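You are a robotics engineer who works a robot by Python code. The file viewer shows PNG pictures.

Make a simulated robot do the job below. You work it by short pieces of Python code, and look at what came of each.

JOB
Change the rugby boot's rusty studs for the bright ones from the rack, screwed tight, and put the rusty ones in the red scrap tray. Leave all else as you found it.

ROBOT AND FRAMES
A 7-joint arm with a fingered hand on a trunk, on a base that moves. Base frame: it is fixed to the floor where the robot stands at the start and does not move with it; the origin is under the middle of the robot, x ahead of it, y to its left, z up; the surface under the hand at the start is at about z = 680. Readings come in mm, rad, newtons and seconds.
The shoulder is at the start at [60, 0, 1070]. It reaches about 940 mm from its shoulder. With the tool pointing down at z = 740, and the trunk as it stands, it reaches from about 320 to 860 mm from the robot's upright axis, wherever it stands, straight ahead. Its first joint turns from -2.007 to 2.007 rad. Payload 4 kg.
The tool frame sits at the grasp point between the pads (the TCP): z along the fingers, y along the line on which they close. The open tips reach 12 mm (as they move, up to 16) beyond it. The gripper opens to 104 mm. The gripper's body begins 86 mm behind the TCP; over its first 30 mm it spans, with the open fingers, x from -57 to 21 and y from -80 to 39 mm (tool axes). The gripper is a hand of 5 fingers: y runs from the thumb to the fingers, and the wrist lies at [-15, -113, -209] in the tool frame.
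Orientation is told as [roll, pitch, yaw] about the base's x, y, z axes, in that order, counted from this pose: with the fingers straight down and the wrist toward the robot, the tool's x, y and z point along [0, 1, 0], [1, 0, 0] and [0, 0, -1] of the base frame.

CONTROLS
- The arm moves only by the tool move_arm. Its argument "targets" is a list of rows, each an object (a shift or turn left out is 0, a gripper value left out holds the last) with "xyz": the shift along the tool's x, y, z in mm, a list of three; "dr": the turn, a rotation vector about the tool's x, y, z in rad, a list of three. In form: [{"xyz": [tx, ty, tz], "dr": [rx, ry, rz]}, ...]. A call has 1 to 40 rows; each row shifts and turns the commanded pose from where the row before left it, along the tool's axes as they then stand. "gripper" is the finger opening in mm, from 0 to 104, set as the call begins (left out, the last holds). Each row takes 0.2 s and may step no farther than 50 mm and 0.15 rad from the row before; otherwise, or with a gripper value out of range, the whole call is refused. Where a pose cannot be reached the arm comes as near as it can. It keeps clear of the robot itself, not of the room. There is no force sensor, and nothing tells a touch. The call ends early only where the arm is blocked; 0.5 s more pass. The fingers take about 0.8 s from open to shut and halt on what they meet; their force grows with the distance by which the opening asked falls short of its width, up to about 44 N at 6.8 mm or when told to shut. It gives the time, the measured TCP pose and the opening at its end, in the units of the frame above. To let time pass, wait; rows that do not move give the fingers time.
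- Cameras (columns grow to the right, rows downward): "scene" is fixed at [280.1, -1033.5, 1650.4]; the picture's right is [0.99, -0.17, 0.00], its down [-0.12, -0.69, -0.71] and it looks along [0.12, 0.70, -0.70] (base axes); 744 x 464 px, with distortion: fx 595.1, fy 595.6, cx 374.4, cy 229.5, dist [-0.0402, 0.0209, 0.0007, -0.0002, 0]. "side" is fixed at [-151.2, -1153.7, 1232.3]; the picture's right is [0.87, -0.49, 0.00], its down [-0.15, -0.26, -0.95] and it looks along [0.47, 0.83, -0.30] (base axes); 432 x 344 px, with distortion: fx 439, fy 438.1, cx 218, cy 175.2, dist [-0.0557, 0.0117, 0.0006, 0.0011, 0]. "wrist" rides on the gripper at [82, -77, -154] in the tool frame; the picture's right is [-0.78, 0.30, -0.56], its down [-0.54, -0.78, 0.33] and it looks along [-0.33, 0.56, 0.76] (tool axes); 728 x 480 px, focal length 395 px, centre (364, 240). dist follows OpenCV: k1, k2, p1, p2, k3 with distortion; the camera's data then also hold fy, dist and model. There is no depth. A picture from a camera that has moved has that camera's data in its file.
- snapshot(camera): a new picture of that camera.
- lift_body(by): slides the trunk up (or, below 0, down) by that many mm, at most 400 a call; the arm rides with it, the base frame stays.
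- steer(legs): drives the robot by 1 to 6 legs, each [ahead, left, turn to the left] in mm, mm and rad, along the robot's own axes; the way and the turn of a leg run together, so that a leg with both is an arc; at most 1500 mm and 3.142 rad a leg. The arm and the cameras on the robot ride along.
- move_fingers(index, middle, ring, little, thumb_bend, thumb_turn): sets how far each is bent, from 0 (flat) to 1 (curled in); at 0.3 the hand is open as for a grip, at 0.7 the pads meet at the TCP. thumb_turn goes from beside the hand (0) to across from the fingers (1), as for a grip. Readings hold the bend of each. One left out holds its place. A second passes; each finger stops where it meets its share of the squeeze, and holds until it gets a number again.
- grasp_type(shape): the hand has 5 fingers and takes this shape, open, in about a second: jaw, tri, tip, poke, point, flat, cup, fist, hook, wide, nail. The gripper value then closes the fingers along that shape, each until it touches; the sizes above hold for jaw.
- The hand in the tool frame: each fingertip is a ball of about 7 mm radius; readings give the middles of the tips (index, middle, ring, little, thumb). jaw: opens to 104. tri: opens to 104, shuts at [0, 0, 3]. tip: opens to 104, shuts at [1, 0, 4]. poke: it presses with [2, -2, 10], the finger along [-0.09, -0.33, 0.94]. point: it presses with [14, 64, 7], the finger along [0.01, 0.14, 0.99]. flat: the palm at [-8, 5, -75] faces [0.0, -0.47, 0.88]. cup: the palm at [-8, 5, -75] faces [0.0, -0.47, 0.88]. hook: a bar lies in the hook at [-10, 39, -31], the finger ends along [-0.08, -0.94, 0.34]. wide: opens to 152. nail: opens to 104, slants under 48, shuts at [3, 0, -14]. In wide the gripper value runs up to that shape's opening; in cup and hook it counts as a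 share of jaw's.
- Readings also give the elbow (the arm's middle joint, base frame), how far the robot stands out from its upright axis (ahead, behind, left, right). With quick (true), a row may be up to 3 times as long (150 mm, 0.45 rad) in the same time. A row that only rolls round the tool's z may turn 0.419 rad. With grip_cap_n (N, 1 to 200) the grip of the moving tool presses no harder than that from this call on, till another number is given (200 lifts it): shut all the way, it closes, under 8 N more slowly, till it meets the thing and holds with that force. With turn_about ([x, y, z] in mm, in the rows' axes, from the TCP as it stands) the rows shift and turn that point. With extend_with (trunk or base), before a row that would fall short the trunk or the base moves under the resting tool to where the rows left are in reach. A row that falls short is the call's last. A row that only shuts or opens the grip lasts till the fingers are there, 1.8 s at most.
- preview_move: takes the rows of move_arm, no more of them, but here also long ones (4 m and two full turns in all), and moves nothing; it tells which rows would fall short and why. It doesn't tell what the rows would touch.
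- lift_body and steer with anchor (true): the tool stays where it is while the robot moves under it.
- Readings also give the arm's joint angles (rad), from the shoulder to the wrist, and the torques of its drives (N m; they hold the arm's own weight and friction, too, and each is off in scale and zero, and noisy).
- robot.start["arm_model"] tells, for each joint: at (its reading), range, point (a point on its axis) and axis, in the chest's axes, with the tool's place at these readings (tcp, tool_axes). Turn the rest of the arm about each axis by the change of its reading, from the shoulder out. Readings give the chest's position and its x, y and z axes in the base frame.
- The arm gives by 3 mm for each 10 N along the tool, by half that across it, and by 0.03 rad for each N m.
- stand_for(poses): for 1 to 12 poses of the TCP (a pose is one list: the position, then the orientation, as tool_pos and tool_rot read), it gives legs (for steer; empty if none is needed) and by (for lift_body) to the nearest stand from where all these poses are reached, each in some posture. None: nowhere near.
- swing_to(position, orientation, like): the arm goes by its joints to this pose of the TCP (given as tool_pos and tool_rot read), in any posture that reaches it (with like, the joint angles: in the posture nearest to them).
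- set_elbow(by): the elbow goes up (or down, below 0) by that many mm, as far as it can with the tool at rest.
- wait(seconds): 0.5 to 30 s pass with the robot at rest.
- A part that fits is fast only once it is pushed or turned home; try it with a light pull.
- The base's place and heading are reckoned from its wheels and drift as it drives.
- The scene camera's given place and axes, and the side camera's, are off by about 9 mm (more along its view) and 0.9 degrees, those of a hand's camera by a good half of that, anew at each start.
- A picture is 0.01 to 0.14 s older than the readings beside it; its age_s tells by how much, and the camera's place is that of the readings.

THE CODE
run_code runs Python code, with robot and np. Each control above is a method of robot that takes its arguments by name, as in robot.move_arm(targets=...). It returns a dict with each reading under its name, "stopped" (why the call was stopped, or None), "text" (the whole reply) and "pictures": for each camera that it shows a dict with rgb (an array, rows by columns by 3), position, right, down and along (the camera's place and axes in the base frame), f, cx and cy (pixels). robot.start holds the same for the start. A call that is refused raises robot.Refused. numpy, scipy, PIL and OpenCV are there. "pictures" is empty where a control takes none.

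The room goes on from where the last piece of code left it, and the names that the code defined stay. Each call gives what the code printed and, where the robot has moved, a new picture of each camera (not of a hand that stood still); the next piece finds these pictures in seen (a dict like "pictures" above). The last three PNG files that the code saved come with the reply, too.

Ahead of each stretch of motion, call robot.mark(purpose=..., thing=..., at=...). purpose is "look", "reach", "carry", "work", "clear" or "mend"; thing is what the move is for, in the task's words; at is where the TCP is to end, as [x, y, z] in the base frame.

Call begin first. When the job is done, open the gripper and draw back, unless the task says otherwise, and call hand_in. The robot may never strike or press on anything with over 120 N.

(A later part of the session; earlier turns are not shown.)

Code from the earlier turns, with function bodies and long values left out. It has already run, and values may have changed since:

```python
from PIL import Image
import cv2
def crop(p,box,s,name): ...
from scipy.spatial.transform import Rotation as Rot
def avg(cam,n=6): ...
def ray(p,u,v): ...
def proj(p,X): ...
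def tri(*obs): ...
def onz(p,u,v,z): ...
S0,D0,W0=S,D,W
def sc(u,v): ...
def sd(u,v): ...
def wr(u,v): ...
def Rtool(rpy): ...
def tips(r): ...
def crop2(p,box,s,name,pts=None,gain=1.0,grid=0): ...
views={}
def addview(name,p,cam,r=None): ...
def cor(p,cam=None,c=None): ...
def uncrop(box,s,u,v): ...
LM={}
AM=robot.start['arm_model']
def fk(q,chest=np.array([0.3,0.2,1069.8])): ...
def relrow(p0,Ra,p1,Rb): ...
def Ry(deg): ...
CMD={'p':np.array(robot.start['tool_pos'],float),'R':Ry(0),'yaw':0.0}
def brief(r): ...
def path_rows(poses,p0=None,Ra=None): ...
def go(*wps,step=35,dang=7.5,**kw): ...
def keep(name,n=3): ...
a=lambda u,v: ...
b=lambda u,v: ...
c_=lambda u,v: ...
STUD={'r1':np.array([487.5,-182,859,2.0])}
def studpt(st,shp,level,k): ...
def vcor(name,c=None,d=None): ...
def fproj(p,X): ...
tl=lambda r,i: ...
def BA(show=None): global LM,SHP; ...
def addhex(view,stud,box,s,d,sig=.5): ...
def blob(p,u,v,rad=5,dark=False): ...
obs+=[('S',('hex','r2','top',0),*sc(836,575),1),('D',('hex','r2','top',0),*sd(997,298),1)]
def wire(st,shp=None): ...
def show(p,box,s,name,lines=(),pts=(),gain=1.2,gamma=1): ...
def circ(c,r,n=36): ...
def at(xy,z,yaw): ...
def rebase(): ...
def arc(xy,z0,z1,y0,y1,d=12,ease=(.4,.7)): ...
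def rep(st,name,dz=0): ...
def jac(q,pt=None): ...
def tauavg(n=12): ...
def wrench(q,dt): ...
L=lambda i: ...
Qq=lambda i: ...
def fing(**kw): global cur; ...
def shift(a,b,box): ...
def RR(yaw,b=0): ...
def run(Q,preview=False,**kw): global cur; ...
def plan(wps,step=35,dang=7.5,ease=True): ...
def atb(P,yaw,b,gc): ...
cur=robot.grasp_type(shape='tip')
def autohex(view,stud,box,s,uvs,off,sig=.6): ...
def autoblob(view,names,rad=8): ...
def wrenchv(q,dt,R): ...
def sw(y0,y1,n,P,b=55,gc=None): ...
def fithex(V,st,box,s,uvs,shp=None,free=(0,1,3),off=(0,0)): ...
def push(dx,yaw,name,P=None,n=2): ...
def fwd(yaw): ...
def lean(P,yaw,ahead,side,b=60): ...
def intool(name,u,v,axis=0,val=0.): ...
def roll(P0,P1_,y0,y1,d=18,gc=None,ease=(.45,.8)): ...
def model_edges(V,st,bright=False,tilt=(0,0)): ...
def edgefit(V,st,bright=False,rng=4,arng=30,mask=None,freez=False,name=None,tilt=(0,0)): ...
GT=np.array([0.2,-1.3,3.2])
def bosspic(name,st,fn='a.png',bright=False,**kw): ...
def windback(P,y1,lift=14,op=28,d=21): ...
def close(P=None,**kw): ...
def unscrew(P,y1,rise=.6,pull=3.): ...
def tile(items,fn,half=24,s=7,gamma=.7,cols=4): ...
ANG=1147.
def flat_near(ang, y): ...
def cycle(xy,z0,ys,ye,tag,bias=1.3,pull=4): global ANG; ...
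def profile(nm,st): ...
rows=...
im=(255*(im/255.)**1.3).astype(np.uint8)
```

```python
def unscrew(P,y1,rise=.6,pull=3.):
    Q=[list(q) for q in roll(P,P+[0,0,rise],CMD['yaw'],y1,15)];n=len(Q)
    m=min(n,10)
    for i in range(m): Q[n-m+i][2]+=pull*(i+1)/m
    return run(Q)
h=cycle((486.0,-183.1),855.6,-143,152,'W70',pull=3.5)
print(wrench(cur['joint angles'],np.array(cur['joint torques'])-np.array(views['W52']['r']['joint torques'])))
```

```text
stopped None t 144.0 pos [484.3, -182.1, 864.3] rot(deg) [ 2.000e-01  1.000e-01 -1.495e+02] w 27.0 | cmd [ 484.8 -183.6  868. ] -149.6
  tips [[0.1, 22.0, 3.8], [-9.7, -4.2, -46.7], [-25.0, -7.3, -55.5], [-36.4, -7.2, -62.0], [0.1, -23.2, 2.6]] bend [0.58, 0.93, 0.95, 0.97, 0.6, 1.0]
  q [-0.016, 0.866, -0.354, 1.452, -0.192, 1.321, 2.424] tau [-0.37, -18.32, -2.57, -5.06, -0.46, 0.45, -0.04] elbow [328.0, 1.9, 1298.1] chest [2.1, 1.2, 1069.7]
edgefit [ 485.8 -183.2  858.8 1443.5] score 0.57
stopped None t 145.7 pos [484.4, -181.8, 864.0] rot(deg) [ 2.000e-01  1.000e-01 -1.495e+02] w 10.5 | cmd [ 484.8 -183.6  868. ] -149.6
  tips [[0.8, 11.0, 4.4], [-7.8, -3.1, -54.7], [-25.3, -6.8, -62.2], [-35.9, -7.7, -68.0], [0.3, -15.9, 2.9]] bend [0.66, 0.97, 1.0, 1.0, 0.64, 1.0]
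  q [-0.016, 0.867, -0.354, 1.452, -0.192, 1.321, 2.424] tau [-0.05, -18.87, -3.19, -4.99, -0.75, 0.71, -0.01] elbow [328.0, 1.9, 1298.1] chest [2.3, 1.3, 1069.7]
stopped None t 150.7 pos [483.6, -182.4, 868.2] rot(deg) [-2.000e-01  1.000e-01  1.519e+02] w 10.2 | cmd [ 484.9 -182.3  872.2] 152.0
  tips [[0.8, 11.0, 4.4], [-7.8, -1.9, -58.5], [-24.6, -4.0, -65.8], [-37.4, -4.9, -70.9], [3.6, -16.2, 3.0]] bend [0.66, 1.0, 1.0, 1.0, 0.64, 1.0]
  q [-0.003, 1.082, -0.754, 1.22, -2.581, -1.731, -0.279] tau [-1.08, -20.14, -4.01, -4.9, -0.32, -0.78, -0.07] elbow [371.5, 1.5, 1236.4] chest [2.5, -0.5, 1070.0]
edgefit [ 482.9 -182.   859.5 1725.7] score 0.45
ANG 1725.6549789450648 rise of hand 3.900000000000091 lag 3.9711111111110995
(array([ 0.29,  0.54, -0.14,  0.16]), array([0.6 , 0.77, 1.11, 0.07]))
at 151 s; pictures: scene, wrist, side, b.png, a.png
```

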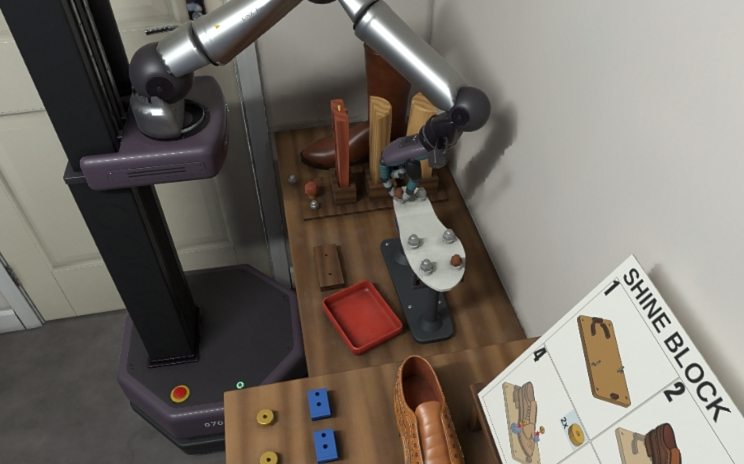

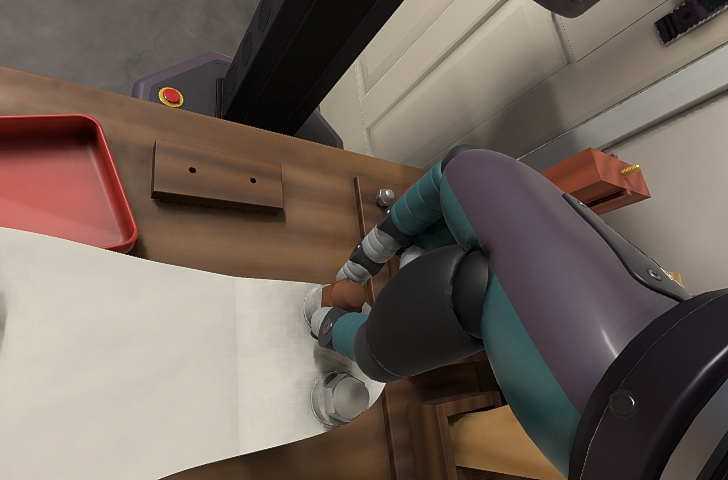

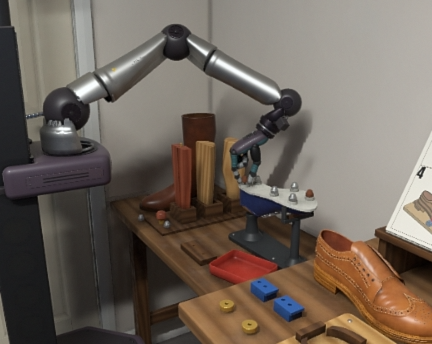

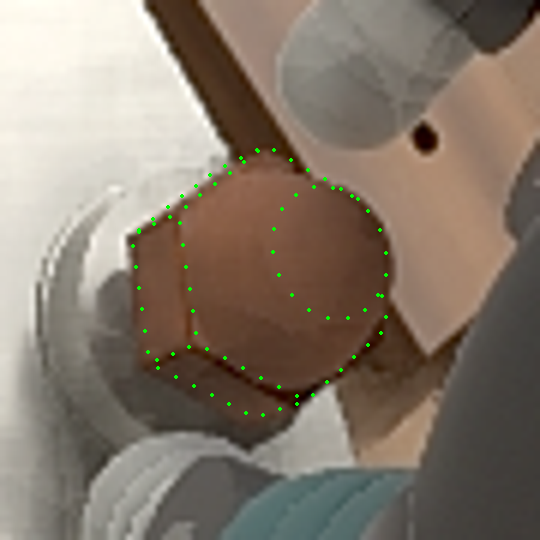

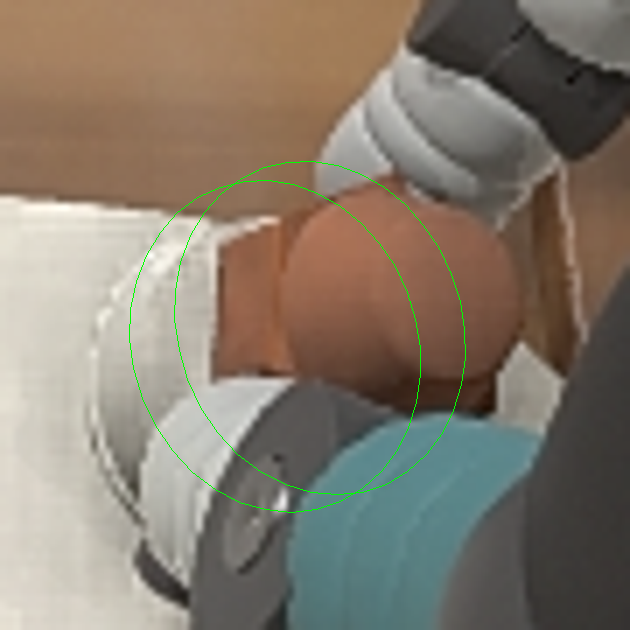

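```python
Sc=cor(S0,'scene');Dc=cor(D0,'side');Wc=vcor('W0')
for a_,b_ in [((240,770),(500,680)),((438,678),(620,598)),((595,880),(836,680))]: print('tray rim',tri((Sc,*sc(*a_)),(Dc,*sd(*b_))))
TR=np.array([onz(Sc,*sc(*uv),700) for uv in [(240,770),(438,678),(595,880),(392,990)]]);print(TR,TR.mean(0))
print('table2 corner',tri((Sc,224,391),(Dc,178,306)))
print('shoe heel top',tri((Sc,413,356),(Dc,324,230)))
print('tree tops',tri((Sc,338,101),(Dc,180,146)),tri((Sc,379,98),(Dc,205,142)),tri((Sc,423,98),(Dc,234,139)))
print('boot top',tri((Sc,390,43),(Dc,197,115)),'toe',tri((Sc,302,155),(Dc,140,205)))
print(wrench(cur['joint angles'],np.array(cur['joint torques'])-np.array(views['W52']['r']['joint torques'])))
```

```text
tray rim (array([ 312.2, -295. ,  700. ]), [1.6, 1.6])
tray rim (array([ 406.6, -259.1,  704.9]), [0.6, 0.6])
tray rim (array([ 456.3, -381. ,  701.4]), [0.9, 0.9])
[[ 311.2 -293.4  700. ]
 [ 407.5 -255.7  700. ]
 [ 456.1 -379.1  700. ]
 [ 360.9 -419.5  700. ]] [ 383.925 -336.925  700.   ]
table2 corner (array([ 128.3, -509.6,  768.8]), [2.7, 2.7])
shoe heel top (array([ 430.7, -559.8,  873.7]), [1.2, 1.2])
tree tops (array([402.5,  68. , 923.5]), [5.6, 5.6]) (array([491.5,  64.9, 925.4]), [3.2, 3.2]) (array([585.7,  41.3, 929.9]), [3.8, 3.8])
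boot top (array([537. , 199.4, 987. ]), [2.1, 2.1]) toe (array([309.6, 190. , 697.7]), [2.1, 2.1])
(array([ 0.29,  0.54, -0.14,  0.16]), array([0.6 , 0.77, 1.11, 0.07]))
at 151 s; pictures: none, as the robot has not moved
```

```python
CMD['p'][2]-=3.3
robot.mark(purpose='carry',thing='rusty stud to the red scrap tray',at=[380,-325,701])
p=CMD['p']
Q=list(plan([(p[0],p[1],p[2]+16,152)],step=8))
c0=dict(CMD);CMD['p']=np.array(Q[-1][:3])
Q+=list(plan([(455,-205,895,128),(395,-280,850,75),(380,-320,740,42),(380,-325,712,36),(380,-325,701,35)],step=30,dang=8));CMD.update(c0)
print(len(Q));r=run(Q)
keep('W71');crop2(views['W71'],(270,230,420,380),5,'a.png',None,1.3)
```

```text
20
stopped None t 155.5 pos [380.9, -325.4, 699.2] rot(deg) [-0.1 -0.1 35.1] w 10.2 | cmd [ 380. -325.  701.] 35.0
  tips [[2.8, 10.5, 4.1], [-7.8, -1.9, -58.5], [-24.6, -4.0, -65.8], [-37.4, -4.9, -70.9], [2.6, -15.6, 3.1]] bend [0.66, 1.0, 1.0, 1.0, 0.64, 1.0]
  q [0.527, 1.299, -0.716, 1.581, -1.536, -1.295, 0.483] tau [-0.34, -19.14, -4.34, -2.68, 0.31, -0.91, 0.02] elbow [352.2, -170.5, 1165.1] chest [0.9, -1.1, 1069.7]
at 156 s; pictures: scene, wrist, side, a.png
```

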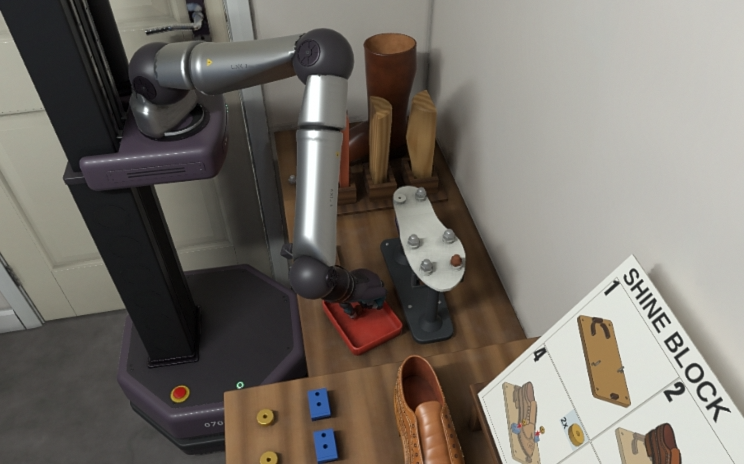

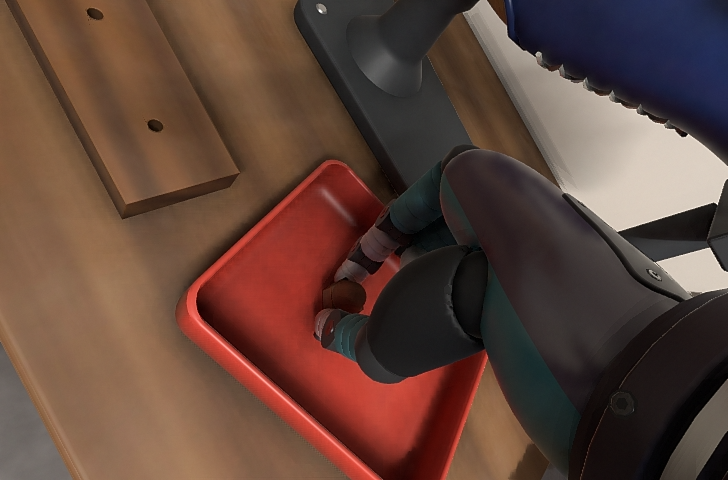

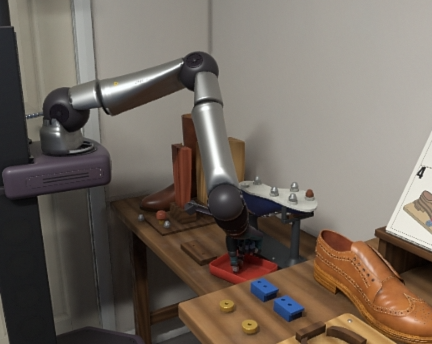

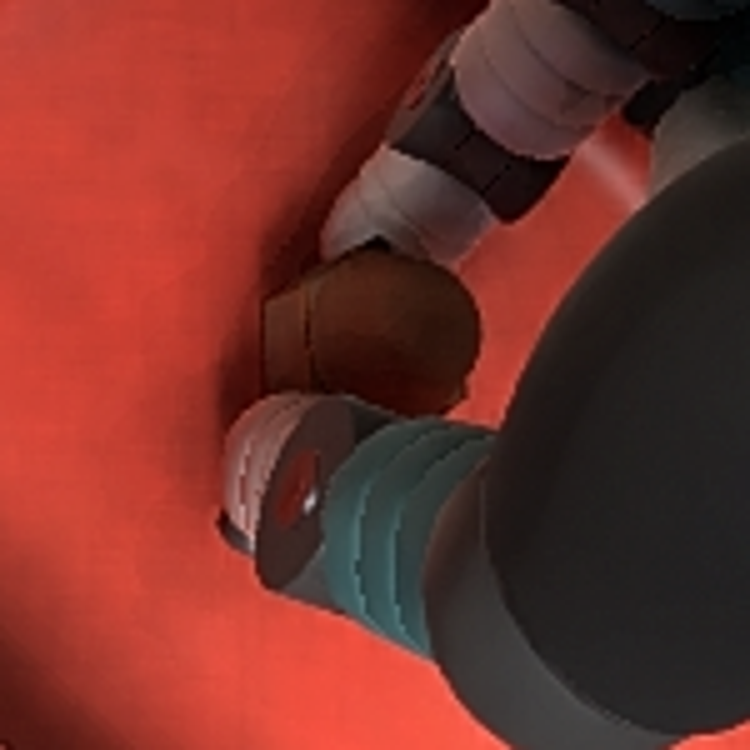

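```python
robot.mark(purpose='clear',thing='rusty stud in the red scrap tray',at=[380,-325,760])
r=run([(*CMD['p'],35)]*2+[(380,-325,712,35),(381,-325,740,33)],gripper=30,grip_cap_n=200)
keep('W72');crop2(views['W72'],(200,200,420,420),3,'b.png',None,1.3)
CMD['p'][2]-=1
s2=STUD['r2'][:3].copy();P2=s2+[0,0,4.7];H2=STUD['r2'].copy()
Q=plan([(388,-328,830,25),(430,-345,925,5,10),atb(P2+[-15,8,42],-28,44,GT),atb(P2+[0,0,17]+2*fwd(-35),-35,52,GT)],step=35,dang=8)
rr=run(list(Q)+[atb(P2,-35,52,GT)]+[atb(P2,y,52,GT) for y in range(-28,30,7)],preview=True)
if rr['text'].startswith('every'):
    robot.mark(purpose='reach',thing='rusty stud at the toe',at=[544,-383,879])
    r=run(Q,gripper=28);keep('W73');V=vcor('W73')
    h=edgefit(V,H2,freez=True,arng=12);show(V,(270,230,400,360),6,'a.png',wire(h),tips(cur),gamma=.7)
```

```text
stopped None t 157.5 pos [380.1, -325.7, 739.4] rot(deg) [ 0.  -0.1 32.9] w 32.5 | cmd [ 381. -325.  740.] 33.0
  tips [[0.8, 23.1, 3.6], [-8.3, -3.3, -46.7], [-24.1, -6.7, -54.9], [-36.2, -7.6, -61.7], [0.2, -22.6, 2.9]] bend [0.57, 0.93, 0.95, 0.96, 0.58, 1.0]
  q [0.499, 1.204, -0.756, 1.642, -1.571, -1.312, 0.539] tau [-0.82, -19.55, -4.59, -2.78, 0.31, -0.83, 0.05] elbow [346.8, -157.6, 1196.9] chest [0.9, -1.0, 1069.6]
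every row is in reach
fingertips at the last pose, as now bent (base frame): [[566.0, -372.0, 877.0], [527.0, -355.0, 916.0], [526.0, -359.0, 933.0], [525.0, -361.0, 946.0], [526.0, -394.0, 878.0]]
stopped None t 161.0 pos [546.9, -383.1, 896.7] rot(deg) [-52.1  -0.1 -35.1] w 28.5 | cmd [ 546.5 -384.   896. ] -35.0
  tips [[0.4, 20.9, 3.7], [-8.3, -3.3, -46.7], [-24.6, -6.8, -55.7], [-36.2, -7.6, -61.7], [0.2, -21.8, 3.0]] bend [0.59, 0.93, 0.95, 0.96, 0.6, 1.0]
  q [-0.361, 1.618, -1.531, 1.473, -2.053, -0.55, 2.623] tau [-0.18, -18.52, -8.61, -0.54, -0.3, 0.84, 0.1] elbow [387.2, 122.6, 1053.9] chest [1.4, 0.5, 1070.0]
edgefit [ 545.1 -383.5  869.5    5.3] score 0.6
at 161 s; pictures: scene, wrist, side, b.png, a.png
```

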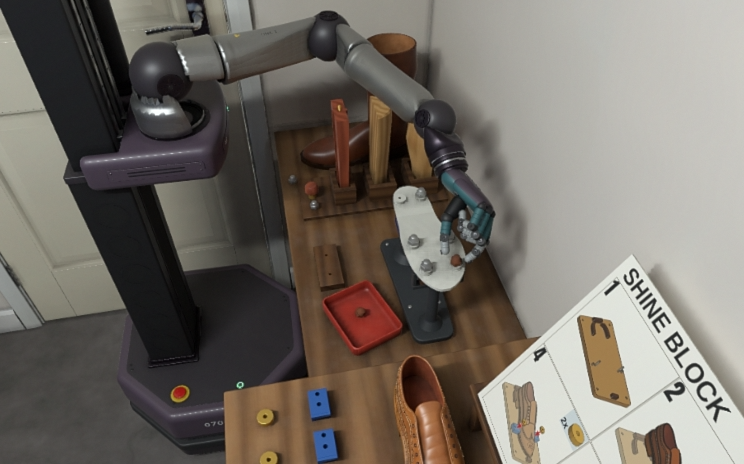

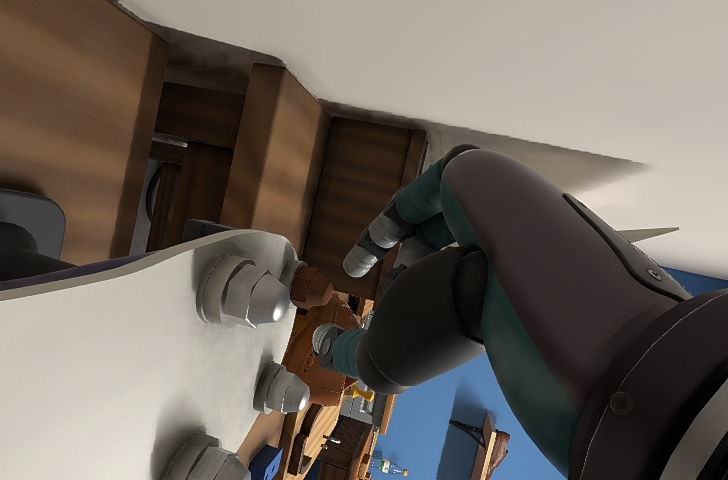

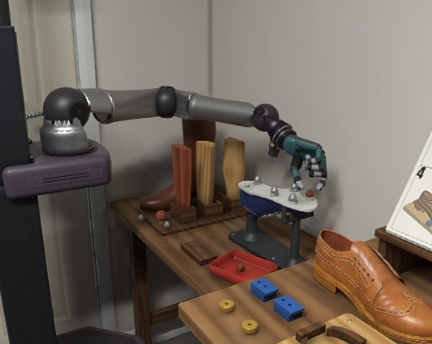

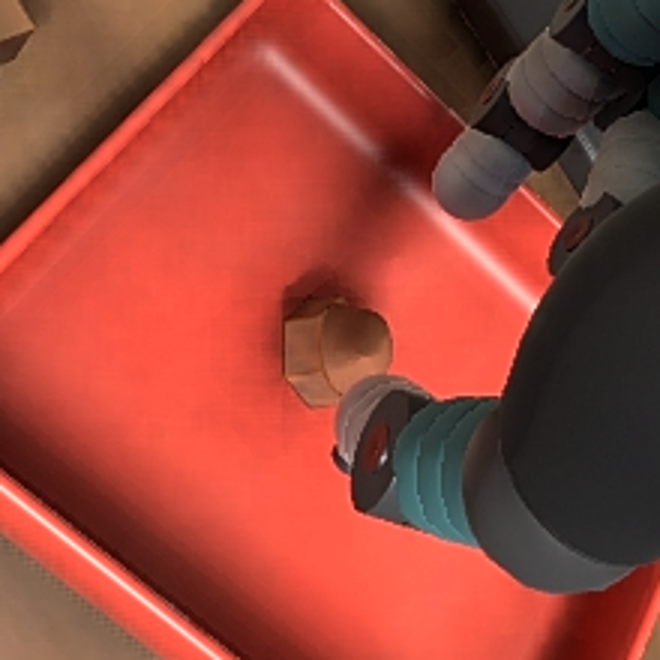

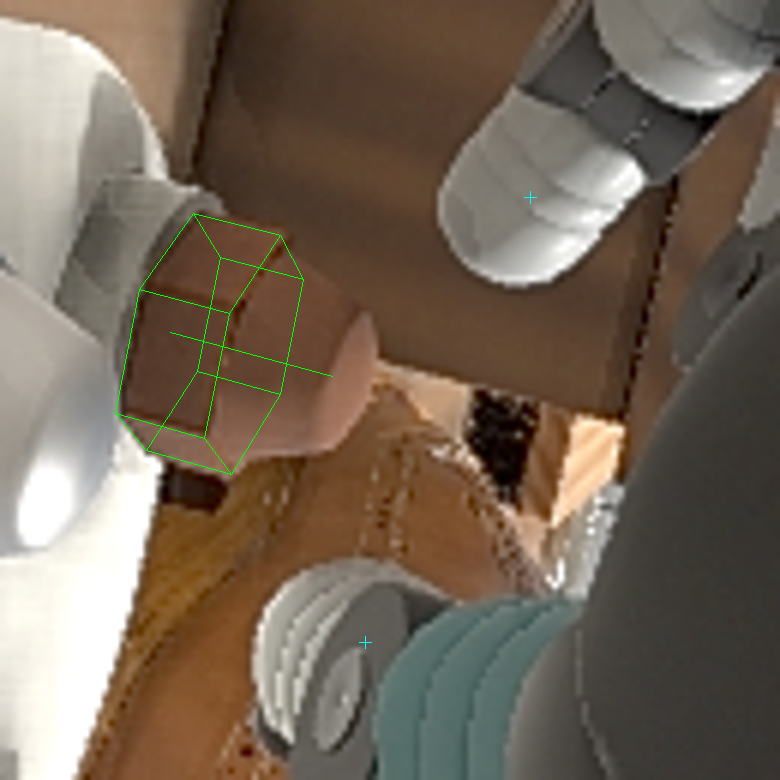

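```python
def multi(names,st,bright=False):
    # triangulate the hexagon's centre from edge fits in several views
    O=[];an=[]
    for nm in names:
        V=vcor(nm);t=edgefit(V,st,bright,arng=12,freez=True,rng=4);O.append((V,*fproj(V,t[:3]+[0,0,5])));an.append(t[3])
    X,e=tri(*O);X=X-[0,0,5];print('->',X,e,np.round(an));return np.r_[X,np.median(an)]
addview('S5',avg('scene',8),'scene');addview('D5',avg('side',8),'side')
H2=multi(['W73','W57','W62','W2','W3','W1'],np.r_[s2[:2],871,3])
show(vcor('S5'),(430,230,490,290),13,'a.png',wire(H2),tips(cur)[[0,4]],gamma=.8)
show(vcor('D5'),(285,160,335,210),15,'b.png',wire(H2),tips(cur)[[0,4]],gamma=.8)
```

```text
edgefit [ 545.1 -383.5  869.6    5.3] score 0.6
edgefit [ 545.3 -383.5  871.6    5.5] score 0.69
edgefit [ 5.452e+02 -3.835e+02  8.719e+02 -3.000e-01] score 0.3
edgefit [ 545.7 -383.6  871.9    8.7] score 0.69
edgefit [ 544.6 -383.5  872.9    4.6] score 0.7
edgefit [ 546.  -383.4  871.8    6.2] score 0.66
-> [ 545.3 -385.   870.8] [1.6, 0.1, 0.4, 0.4, 1.5, 1.0] [ 5.  5. -0.  9.  5.  6.]
at 161 s; pictures: a.png, b.png
```

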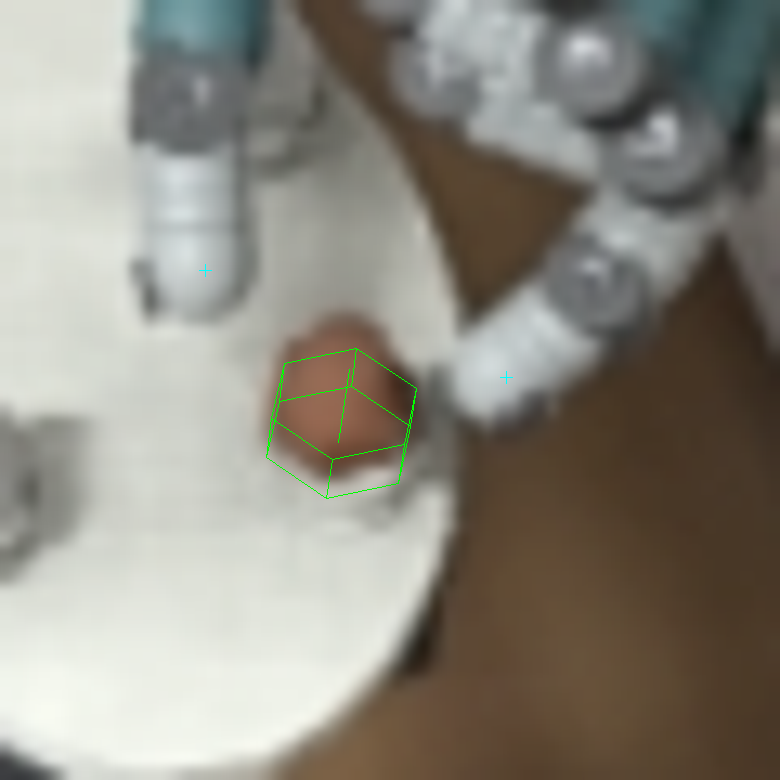

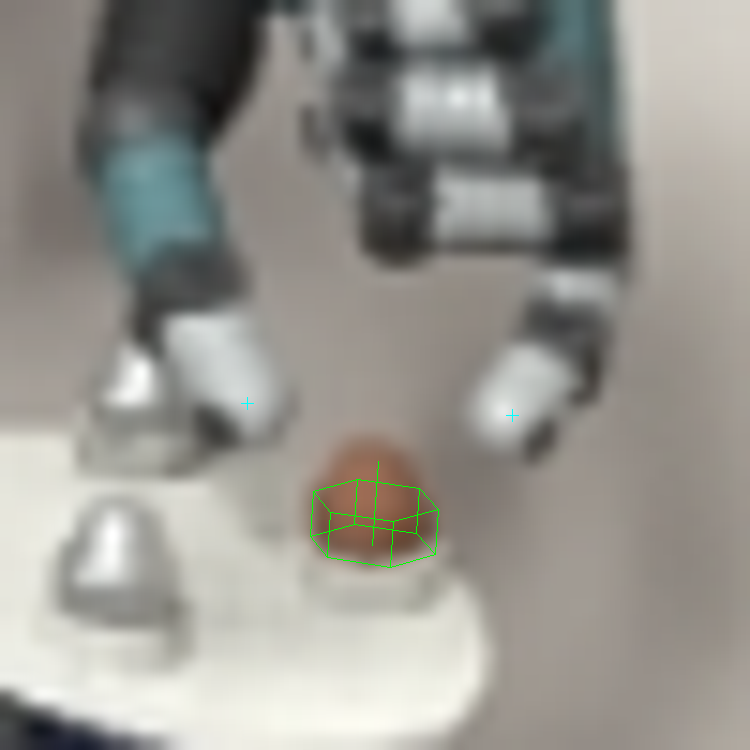

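```python
rebase();H2=np.array([545.3,-382.8,870.3,5.5]);P2=H2[:3]+[0,0,4.7]
r=go(atb(P2+[0,0,6]+2*fwd(-31),-31,52,GT),atb(P2+2*fwd(-31),-31,52,GT),step=8)
keep('W74');V=vcor('W74');h=edgefit(V,H2,freez=True,arng=9);show(V,(285,230,405,350),6,'a.png',wire(h),tips(cur),gamma=.7)
print('stud in tool',((h[:3]+[0,0,4.7]-np.array(cur['tool_pos']))@Rtool(cur['tool_rot'])).round(1))
print('ref heel',((STUD['r1'][:3]+[0,0,4.7]-views['W54']['tp'])@views['W54']['tR']).round(1))
show(cor(avg('scene',6),'scene'),(430,230,490,290),10,'b.png',wire(H2),tips(cur)[[0,4]],gamma=.8)
```

```text
stopped None t 162.1 pos [544.3, -383.5, 878.8] rot(deg) [-52.4  -0.1 -31. ] w 28.5 | cmd [ 546.6 -383.1  877.1] -31.0
  tips [[0.4, 20.9, 3.7], [-8.3, -3.3, -46.7], [-24.6, -6.8, -55.7], [-36.2, -7.6, -61.7], [0.2, -21.8, 3.0]] bend [0.59, 0.93, 0.95, 0.96, 0.6, 1.0]
  q [-0.37, 1.595, -1.447, 1.518, -1.984, -0.429, 2.503] tau [-0.76, -18.2, -8.55, -0.49, -0.06, 1.01, 0.07] elbow [384.8, 123.8, 1060.9] chest [1.4, 0.5, 1070.0]
edgefit [ 545.3 -382.8  869.6   -3.2] score 0.38
stud in tool [4.3 0.5 1.9]
ref heel [ 1.1 -1.9  1.4]
at 162 s; pictures: scene, wrist, side, a.png, b.png
```

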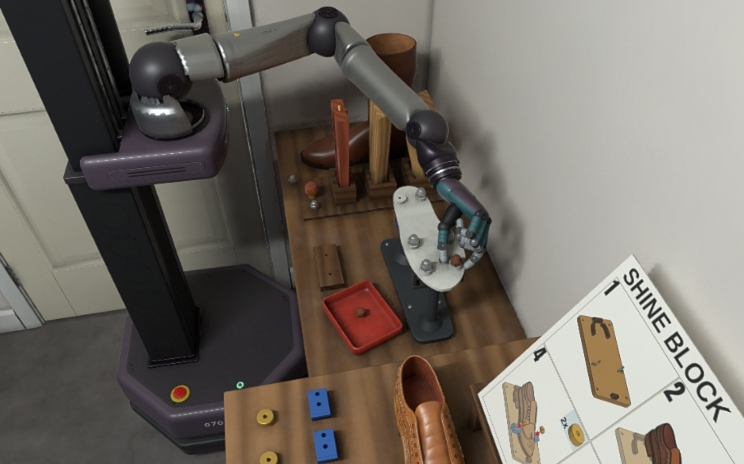

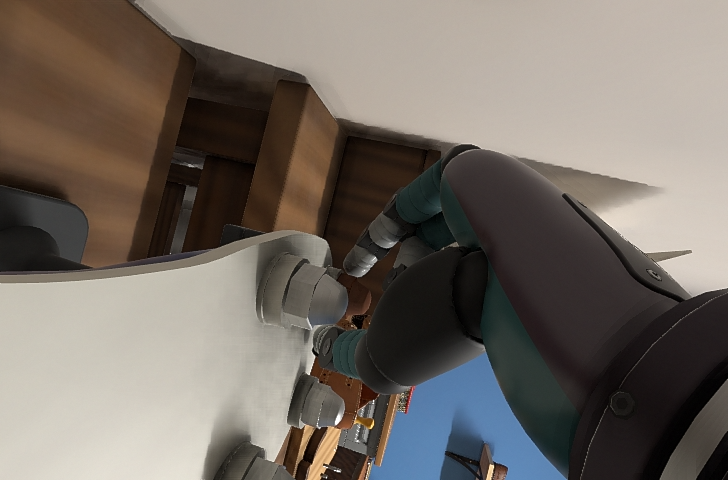

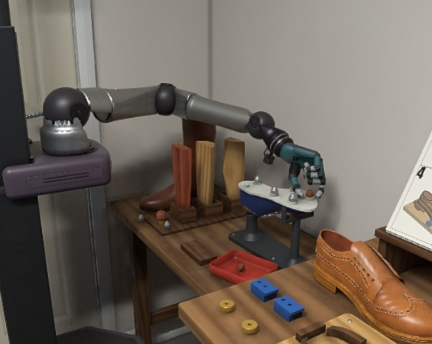

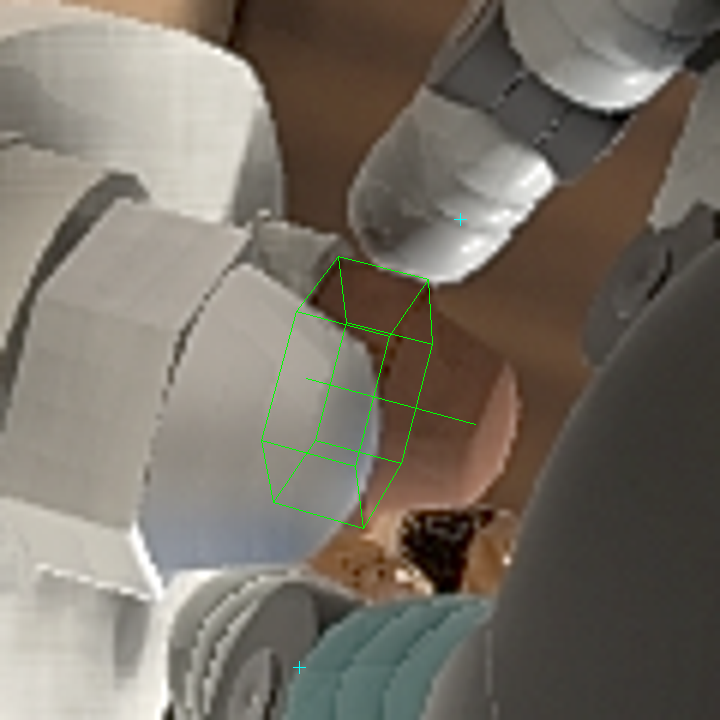

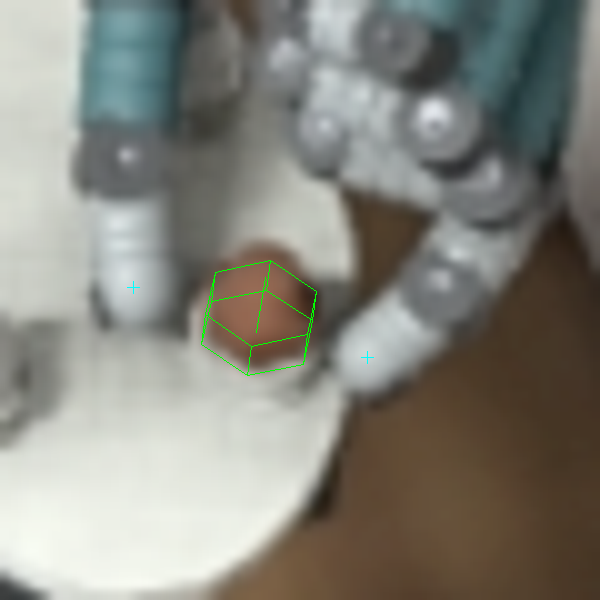

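```python
cp=[];cR=[]
for k,v in views.items():
    if v['cam']=='wrist':
        cp.append((v['position']-v['tp'])@v['tR']);cR.append(v['tR'].T@np.stack([v['right'],v['down'],v['along']],1))
cp=np.array(cp);print(np.median(cp,0),cp.std(0));CP=np.median(cp,0);CR=Rot.from_matrix(np.array(cR)).mean().as_matrix()
def toolpose(v):
    A=np.stack([v['right'],v['down'],v['along']],1);U,_,Vt=np.linalg.svd(A);R=U@Vt@CR.T;return v['position']-R@CP,R
def rel(nm,X):
    p,R=toolpose(views[nm]);return ((np.array(X[:3])-p)@R).round(1)
print('W74 pose',toolpose(views['W74'])[0].round(1),'W73',toolpose(views['W73'])[0].round(1))
print('toe',rel('W74',h[:3]+[0,0,4.7]))
h54=edgefit(vcor('W54'),np.r_[486.8,-183.3,855.6,9],freez=True,arng=6);print('heel',rel('W54',h54[:3]+[0,0,4.7]))
h42=edgefit(vcor('W42'),np.r_[486.8,-183.3,855.6,2],freez=True,arng=6);print('heel first',rel('W42',h42[:3]+[0,0,4.7]))
```

```text
[  81.85853095  -77.47632096 -153.53778485] [1.00219567 0.83854089 0.84990012]
W74 pose [ 545.2 -381.5  876. ] W73 [ 546.3 -382.1  895.9]
toe [0.7 0.8 1.9]
edgefit [ 487.  -182.9  855.2   11.1] score 0.77
heel [ 1.2 -2.   1.5]
edgefit [ 486.5 -182.6  856.2   10.2] score 0.66
heel first [-0.1 -2.   3.6]
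at 162 s; pictures: none, as the robot has not moved
```

```python
robot.mark(purpose='work',thing='unscrew the rusty stud at the toe',at=[540,-385,878])
TF=np.array(cur['joint torques'])
r=close(grip_cap_n=200)
r=run([lean(P2,-31+7*i,2-0.6*i,1.1*i,52) for i in range(1,6)])
keep('W75');V=vcor('W75');h=edgefit(V,H2+[0,0,0,10],freez=True,arng=30);show(V,(285,230,405,350),6,'a.png',wire(h),gamma=.6)
print(wrenchv(r['joint angles'],np.array(r['joint torques'])-TF,CMD['R']),rel('W75',h[:3]+[0,0,4.7]))
```

```text
stopped None t 163.6 pos [542.7, -382.3, 878.0] rot(deg) [-52.4  -0.1 -31.1] w 15.4 | cmd [ 546.6 -383.1  877.1] -31.0
  tips [[0.4, 14.4, 2.6], [-8.9, -4.1, -53.2], [-25.0, -7.0, -62.0], [-35.6, -6.7, -67.8], [-0.2, -9.8, 0.6]] bend [0.65, 0.97, 0.99, 1.0, 0.65, 1.0]
  q [-0.372, 1.593, -1.445, 1.525, -1.983, -0.426, 2.499] tau [-2.0, -19.56, -8.37, -2.95, 0.54, 1.77, 0.15] elbow [385.1, 128.7, 1065.1] chest [1.8, 0.9, 1069.2]
stopped None t 165.6 pos [535.5, -386.1, 878.3] rot(deg) [-52.2  -0.1   3.2] w 20.5 | cmd [ 540.9 -379.7  877.1] 4.0
  tips [[-1.5, 22.1, 3.8], [-9.1, -1.8, -58.7], [-25.6, -4.2, -65.9], [-37.7, -5.1, -70.7], [3.9, -2.0, -2.3]] bend [0.59, 1.0, 1.0, 1.0, 0.67, 1.0]
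  q [0.586, 0.778, -0.002, 1.829, -2.861, 0.538, 1.847] tau [-7.14, -16.62, 5.76, -6.65, -1.21, 0.39, 0.27] elbow [264.9, -136.5, 1322.8] chest [-0.6, -0.8, 1070.3]
edgefit [ 548.7 -380.7  871.8    3.9] score 0.52
(array([-23.33,   0.38,  10.19,  -0.36]), array([1.5 , 1.37, 1.51, 0.09])) [ 3.3 13.6 -0.8]
at 166 s; pictures: scene, wrist, side, a.png
```

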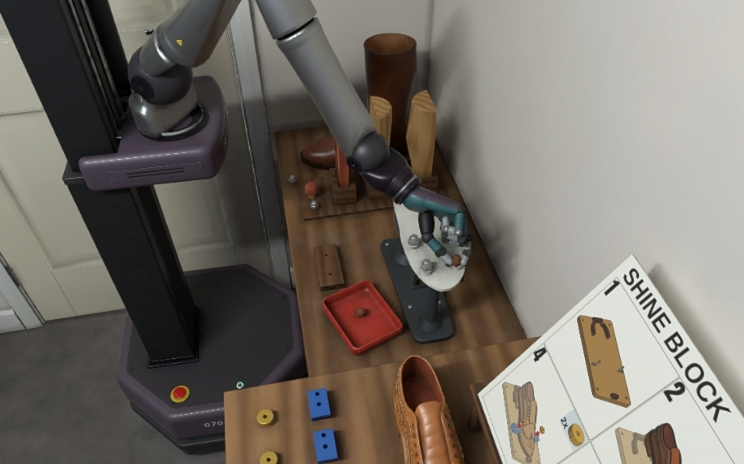

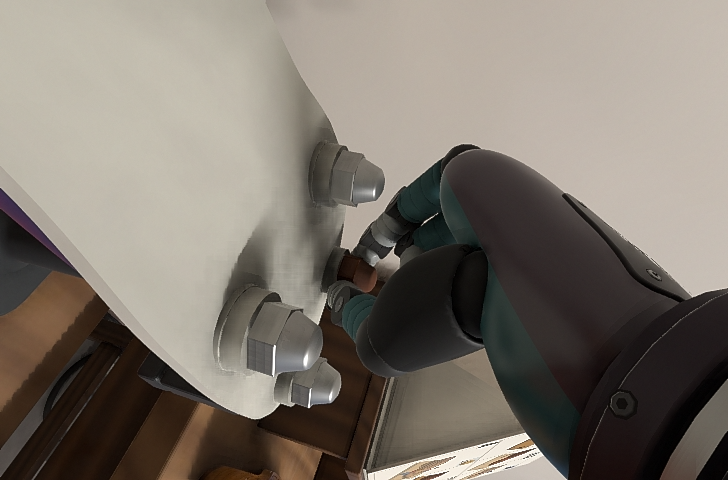

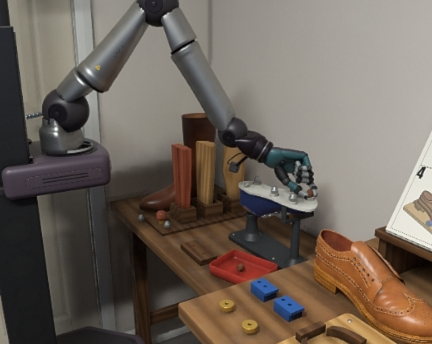

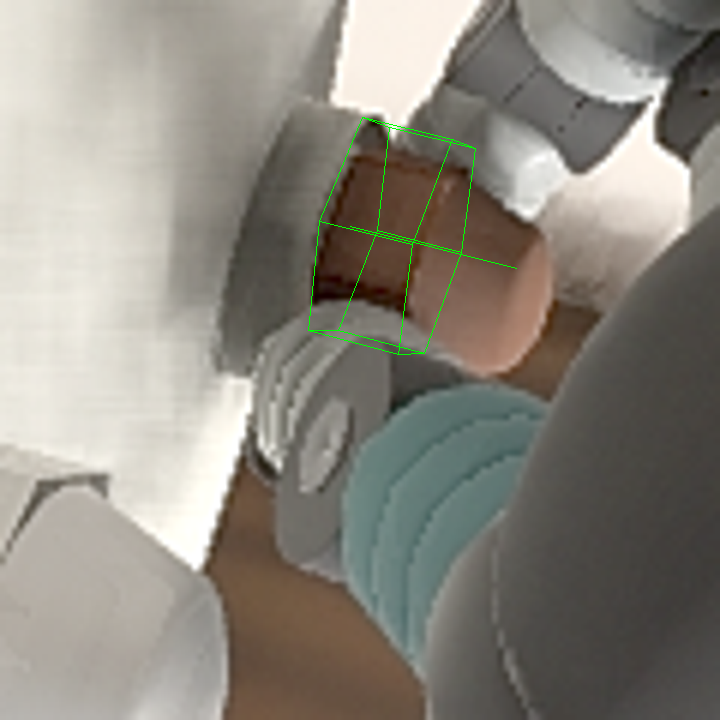

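```python
for a0 in (5,20,35):
    fithex(V,np.r_[545.3,-382.8,871,a0],(285,230),6,[('b',(347,152)),('t',(447,180)),('b',(316,277)),('t',(410,301))],free=(0,2,3),off=(0,10))
h=edgefit(V,np.r_[546.5,-382.8,871,22],freez=True,arng=9,rng=2,name='a.png')
S6=avg('scene',5);print(shift(S0,S6,(415,275,465,295)),shift(S0,S6,(410,315,460,345)))
```

```text
fit [ 546.2 -382.8  871.8    9.7] rms px 1.52
fit [ 546.  -382.8  871.2   10.6] rms px 2.23
fit [ 545.  -382.8  871.3   59.8] rms px 2.39
edgefit [ 547.1 -382.5  872.1   12.5] score 0.51
[ 0.41 -0.14] [ 0.02 -0.01]
at 166 s; pictures: a.png
```

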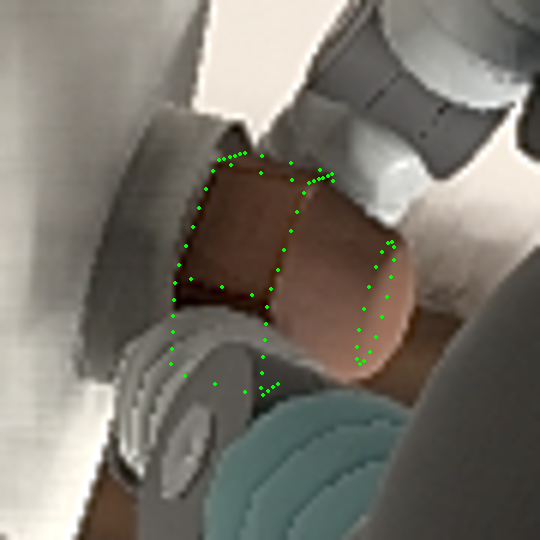

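```python
r=run([lean(P2,10,-1,7.5,52),lean(P2,17,-1,9,52),lean(P2,24,-1,9,52)])
keep('W76');V=vcor('W76');h=edgefit(V,np.r_[546.5,-382.8,871.5,30],freez=True,arng=27,rng=2.4,name='a.png')
```

```text
stopped None t 167.0 pos [535.1, -389.9, 877.2] rot(deg) [-52.5  -0.2  23.3] w 21.4 | cmd [ 536.9 -382.8  877.1] 24.0
  tips [[-1.0, 24.2, 3.0], [-9.1, -1.8, -58.7], [-25.6, -4.2, -65.9], [-37.7, -5.1, -70.7], [2.7, -0.2, -2.0]] bend [0.57, 1.0, 1.0, 1.0, 0.68, 1.0]
  q [1.513, 1.147, 1.035, 1.836, -2.859, 0.436, 0.757] tau [-4.64, -14.15, 8.1, 1.06, -0.28, -1.83, 0.27] elbow [81.0, -317.7, 1213.3] chest [0.9, -2.4, 1068.9]
edgefit [ 548.1 -380.7  870.7   27.6] score 0.53
at 167 s; pictures: scene, wrist, side, a.png
```

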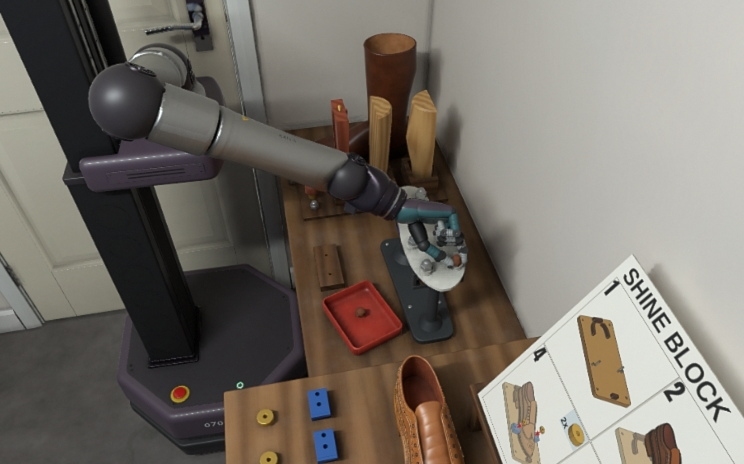

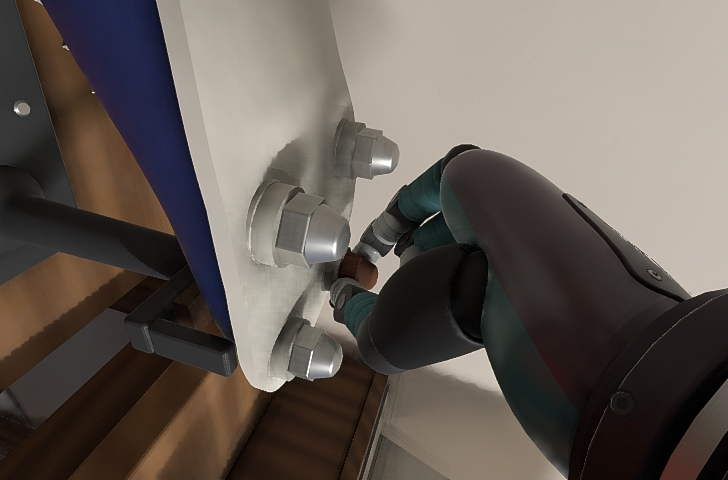

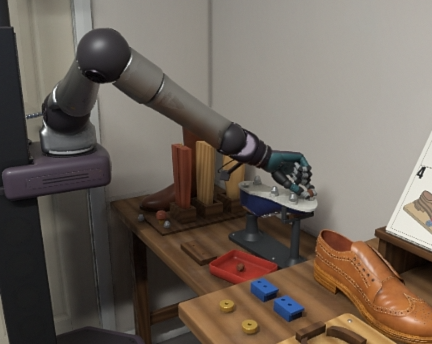

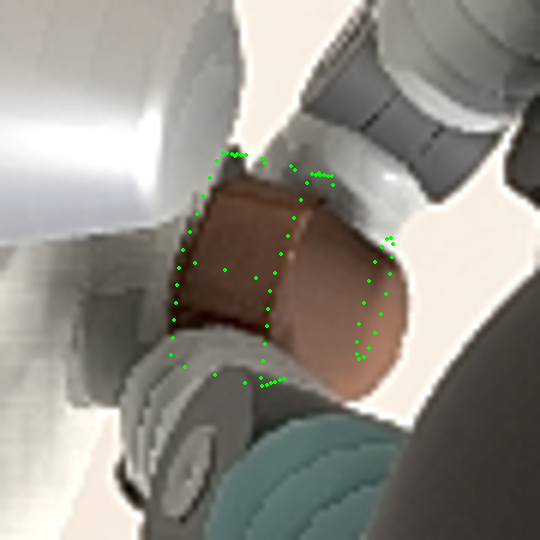

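```python
rr=run([lean(P2,31,0,9,50),lean(P2,38,1,9,48)],preview=True)
up=np.array([0,0,22.])
rr=run(list(plan([atb(P2+up,20,40,GT),atb(P2+up,-10,0,GT),atb(P2+up,-95,0,GT),atb(P2,-95,0,GT),atb(P2,100,0,GT)],dang=15)),preview=True)
print(cur['joint angles'],AM['range'])
```

```text
every row is in reach
fingertips at the last pose, as now bent (base frame): [[558.0, -375.0, 876.0], [513.0, -359.0, 924.0], [515.0, -364.0, 940.0], [516.0, -368.0, 953.0], [536.0, -385.0, 877.0]]
would fall short: row 24, 25 (row 24: joint 4, 6 at its end (1 is at the shoulder); short by 2.0 mm and 0.07 rad; no clear posture reaches the last pose from here; it does with the base 100.0 mm ahead and 0.0 to the left; it does with the tool turned by [-0.524, -0.087, 0.0] rad about the base axes; with extend_with the robot looks for a place from which the rows are in reach)
fingertips at the last pose, as now bent (base frame): [[541.0, -358.0, 876.0], [553.0, -383.0, 938.0], [570.0, -382.0, 945.0], [582.0, -381.0, 950.0], [541.0, -383.0, 881.0]]
[1.513, 1.147, 1.035, 1.836, -2.859, 0.436, 0.757] [[-1.95477, 1.95477], [-0.31416, 2.70526], [-2.56563, 2.56563], [0.03491, 2.6529], [-2.86234, 2.86234], [-2.00713, 2.00713], [-3.00197, 3.00197]]
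at 167 s; pictures: scene, wrist, side
```

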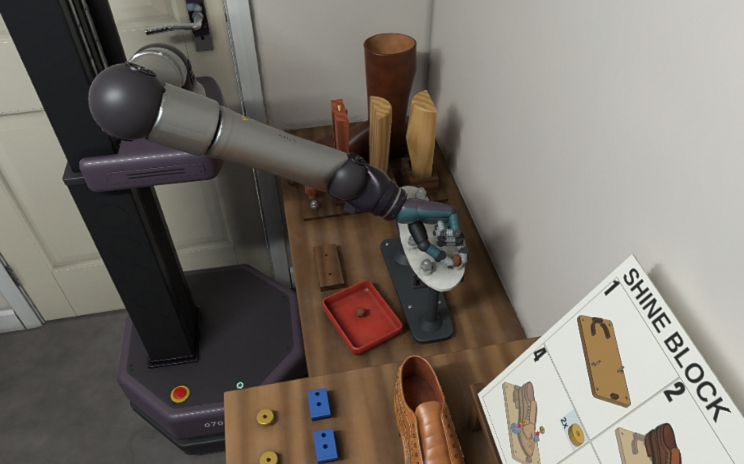

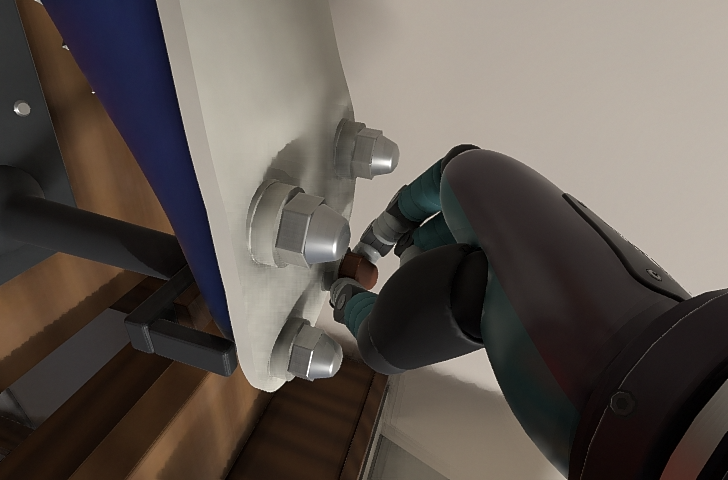

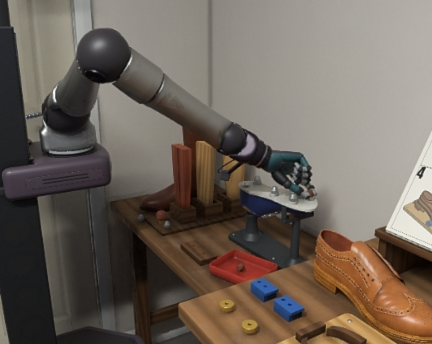

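```python
r=run([lean(P2,31,0,9,50),lean(P2,38,1,9,48)])
keep('W77');V=vcor('W77');h=edgefit(V,np.r_[545.5,-383,871.5,48],freez=True,arng=15,rng=2,name='a.png')
```

```text
stopped None t 167.9 pos [536.4, -393.7, 877.8] rot(deg) [-48.1  -0.2  37.5] w 21.4 | cmd [ 538.5 -386.6  877.3] 38.0
  tips [[-1.0, 24.2, 3.0], [-9.1, -1.8, -58.7], [-25.6, -4.2, -65.9], [-37.7, -5.1, -70.7], [2.7, -0.2, -2.0]] bend [0.57, 1.0, 1.0, 1.0, 0.68, 1.0]
  q [1.562, 1.138, 1.018, 1.721, -2.843, 0.03, 0.634] tau [-3.76, -15.79, 7.3, 0.51, 0.22, -1.8, 0.23] elbow [62.7, -317.0, 1214.8] chest [0.5, -1.9, 1070.0]
edgefit [ 546.4 -381.   871.4   54.1] score 0.53
at 168 s; pictures: scene, wrist, side, a.png
```

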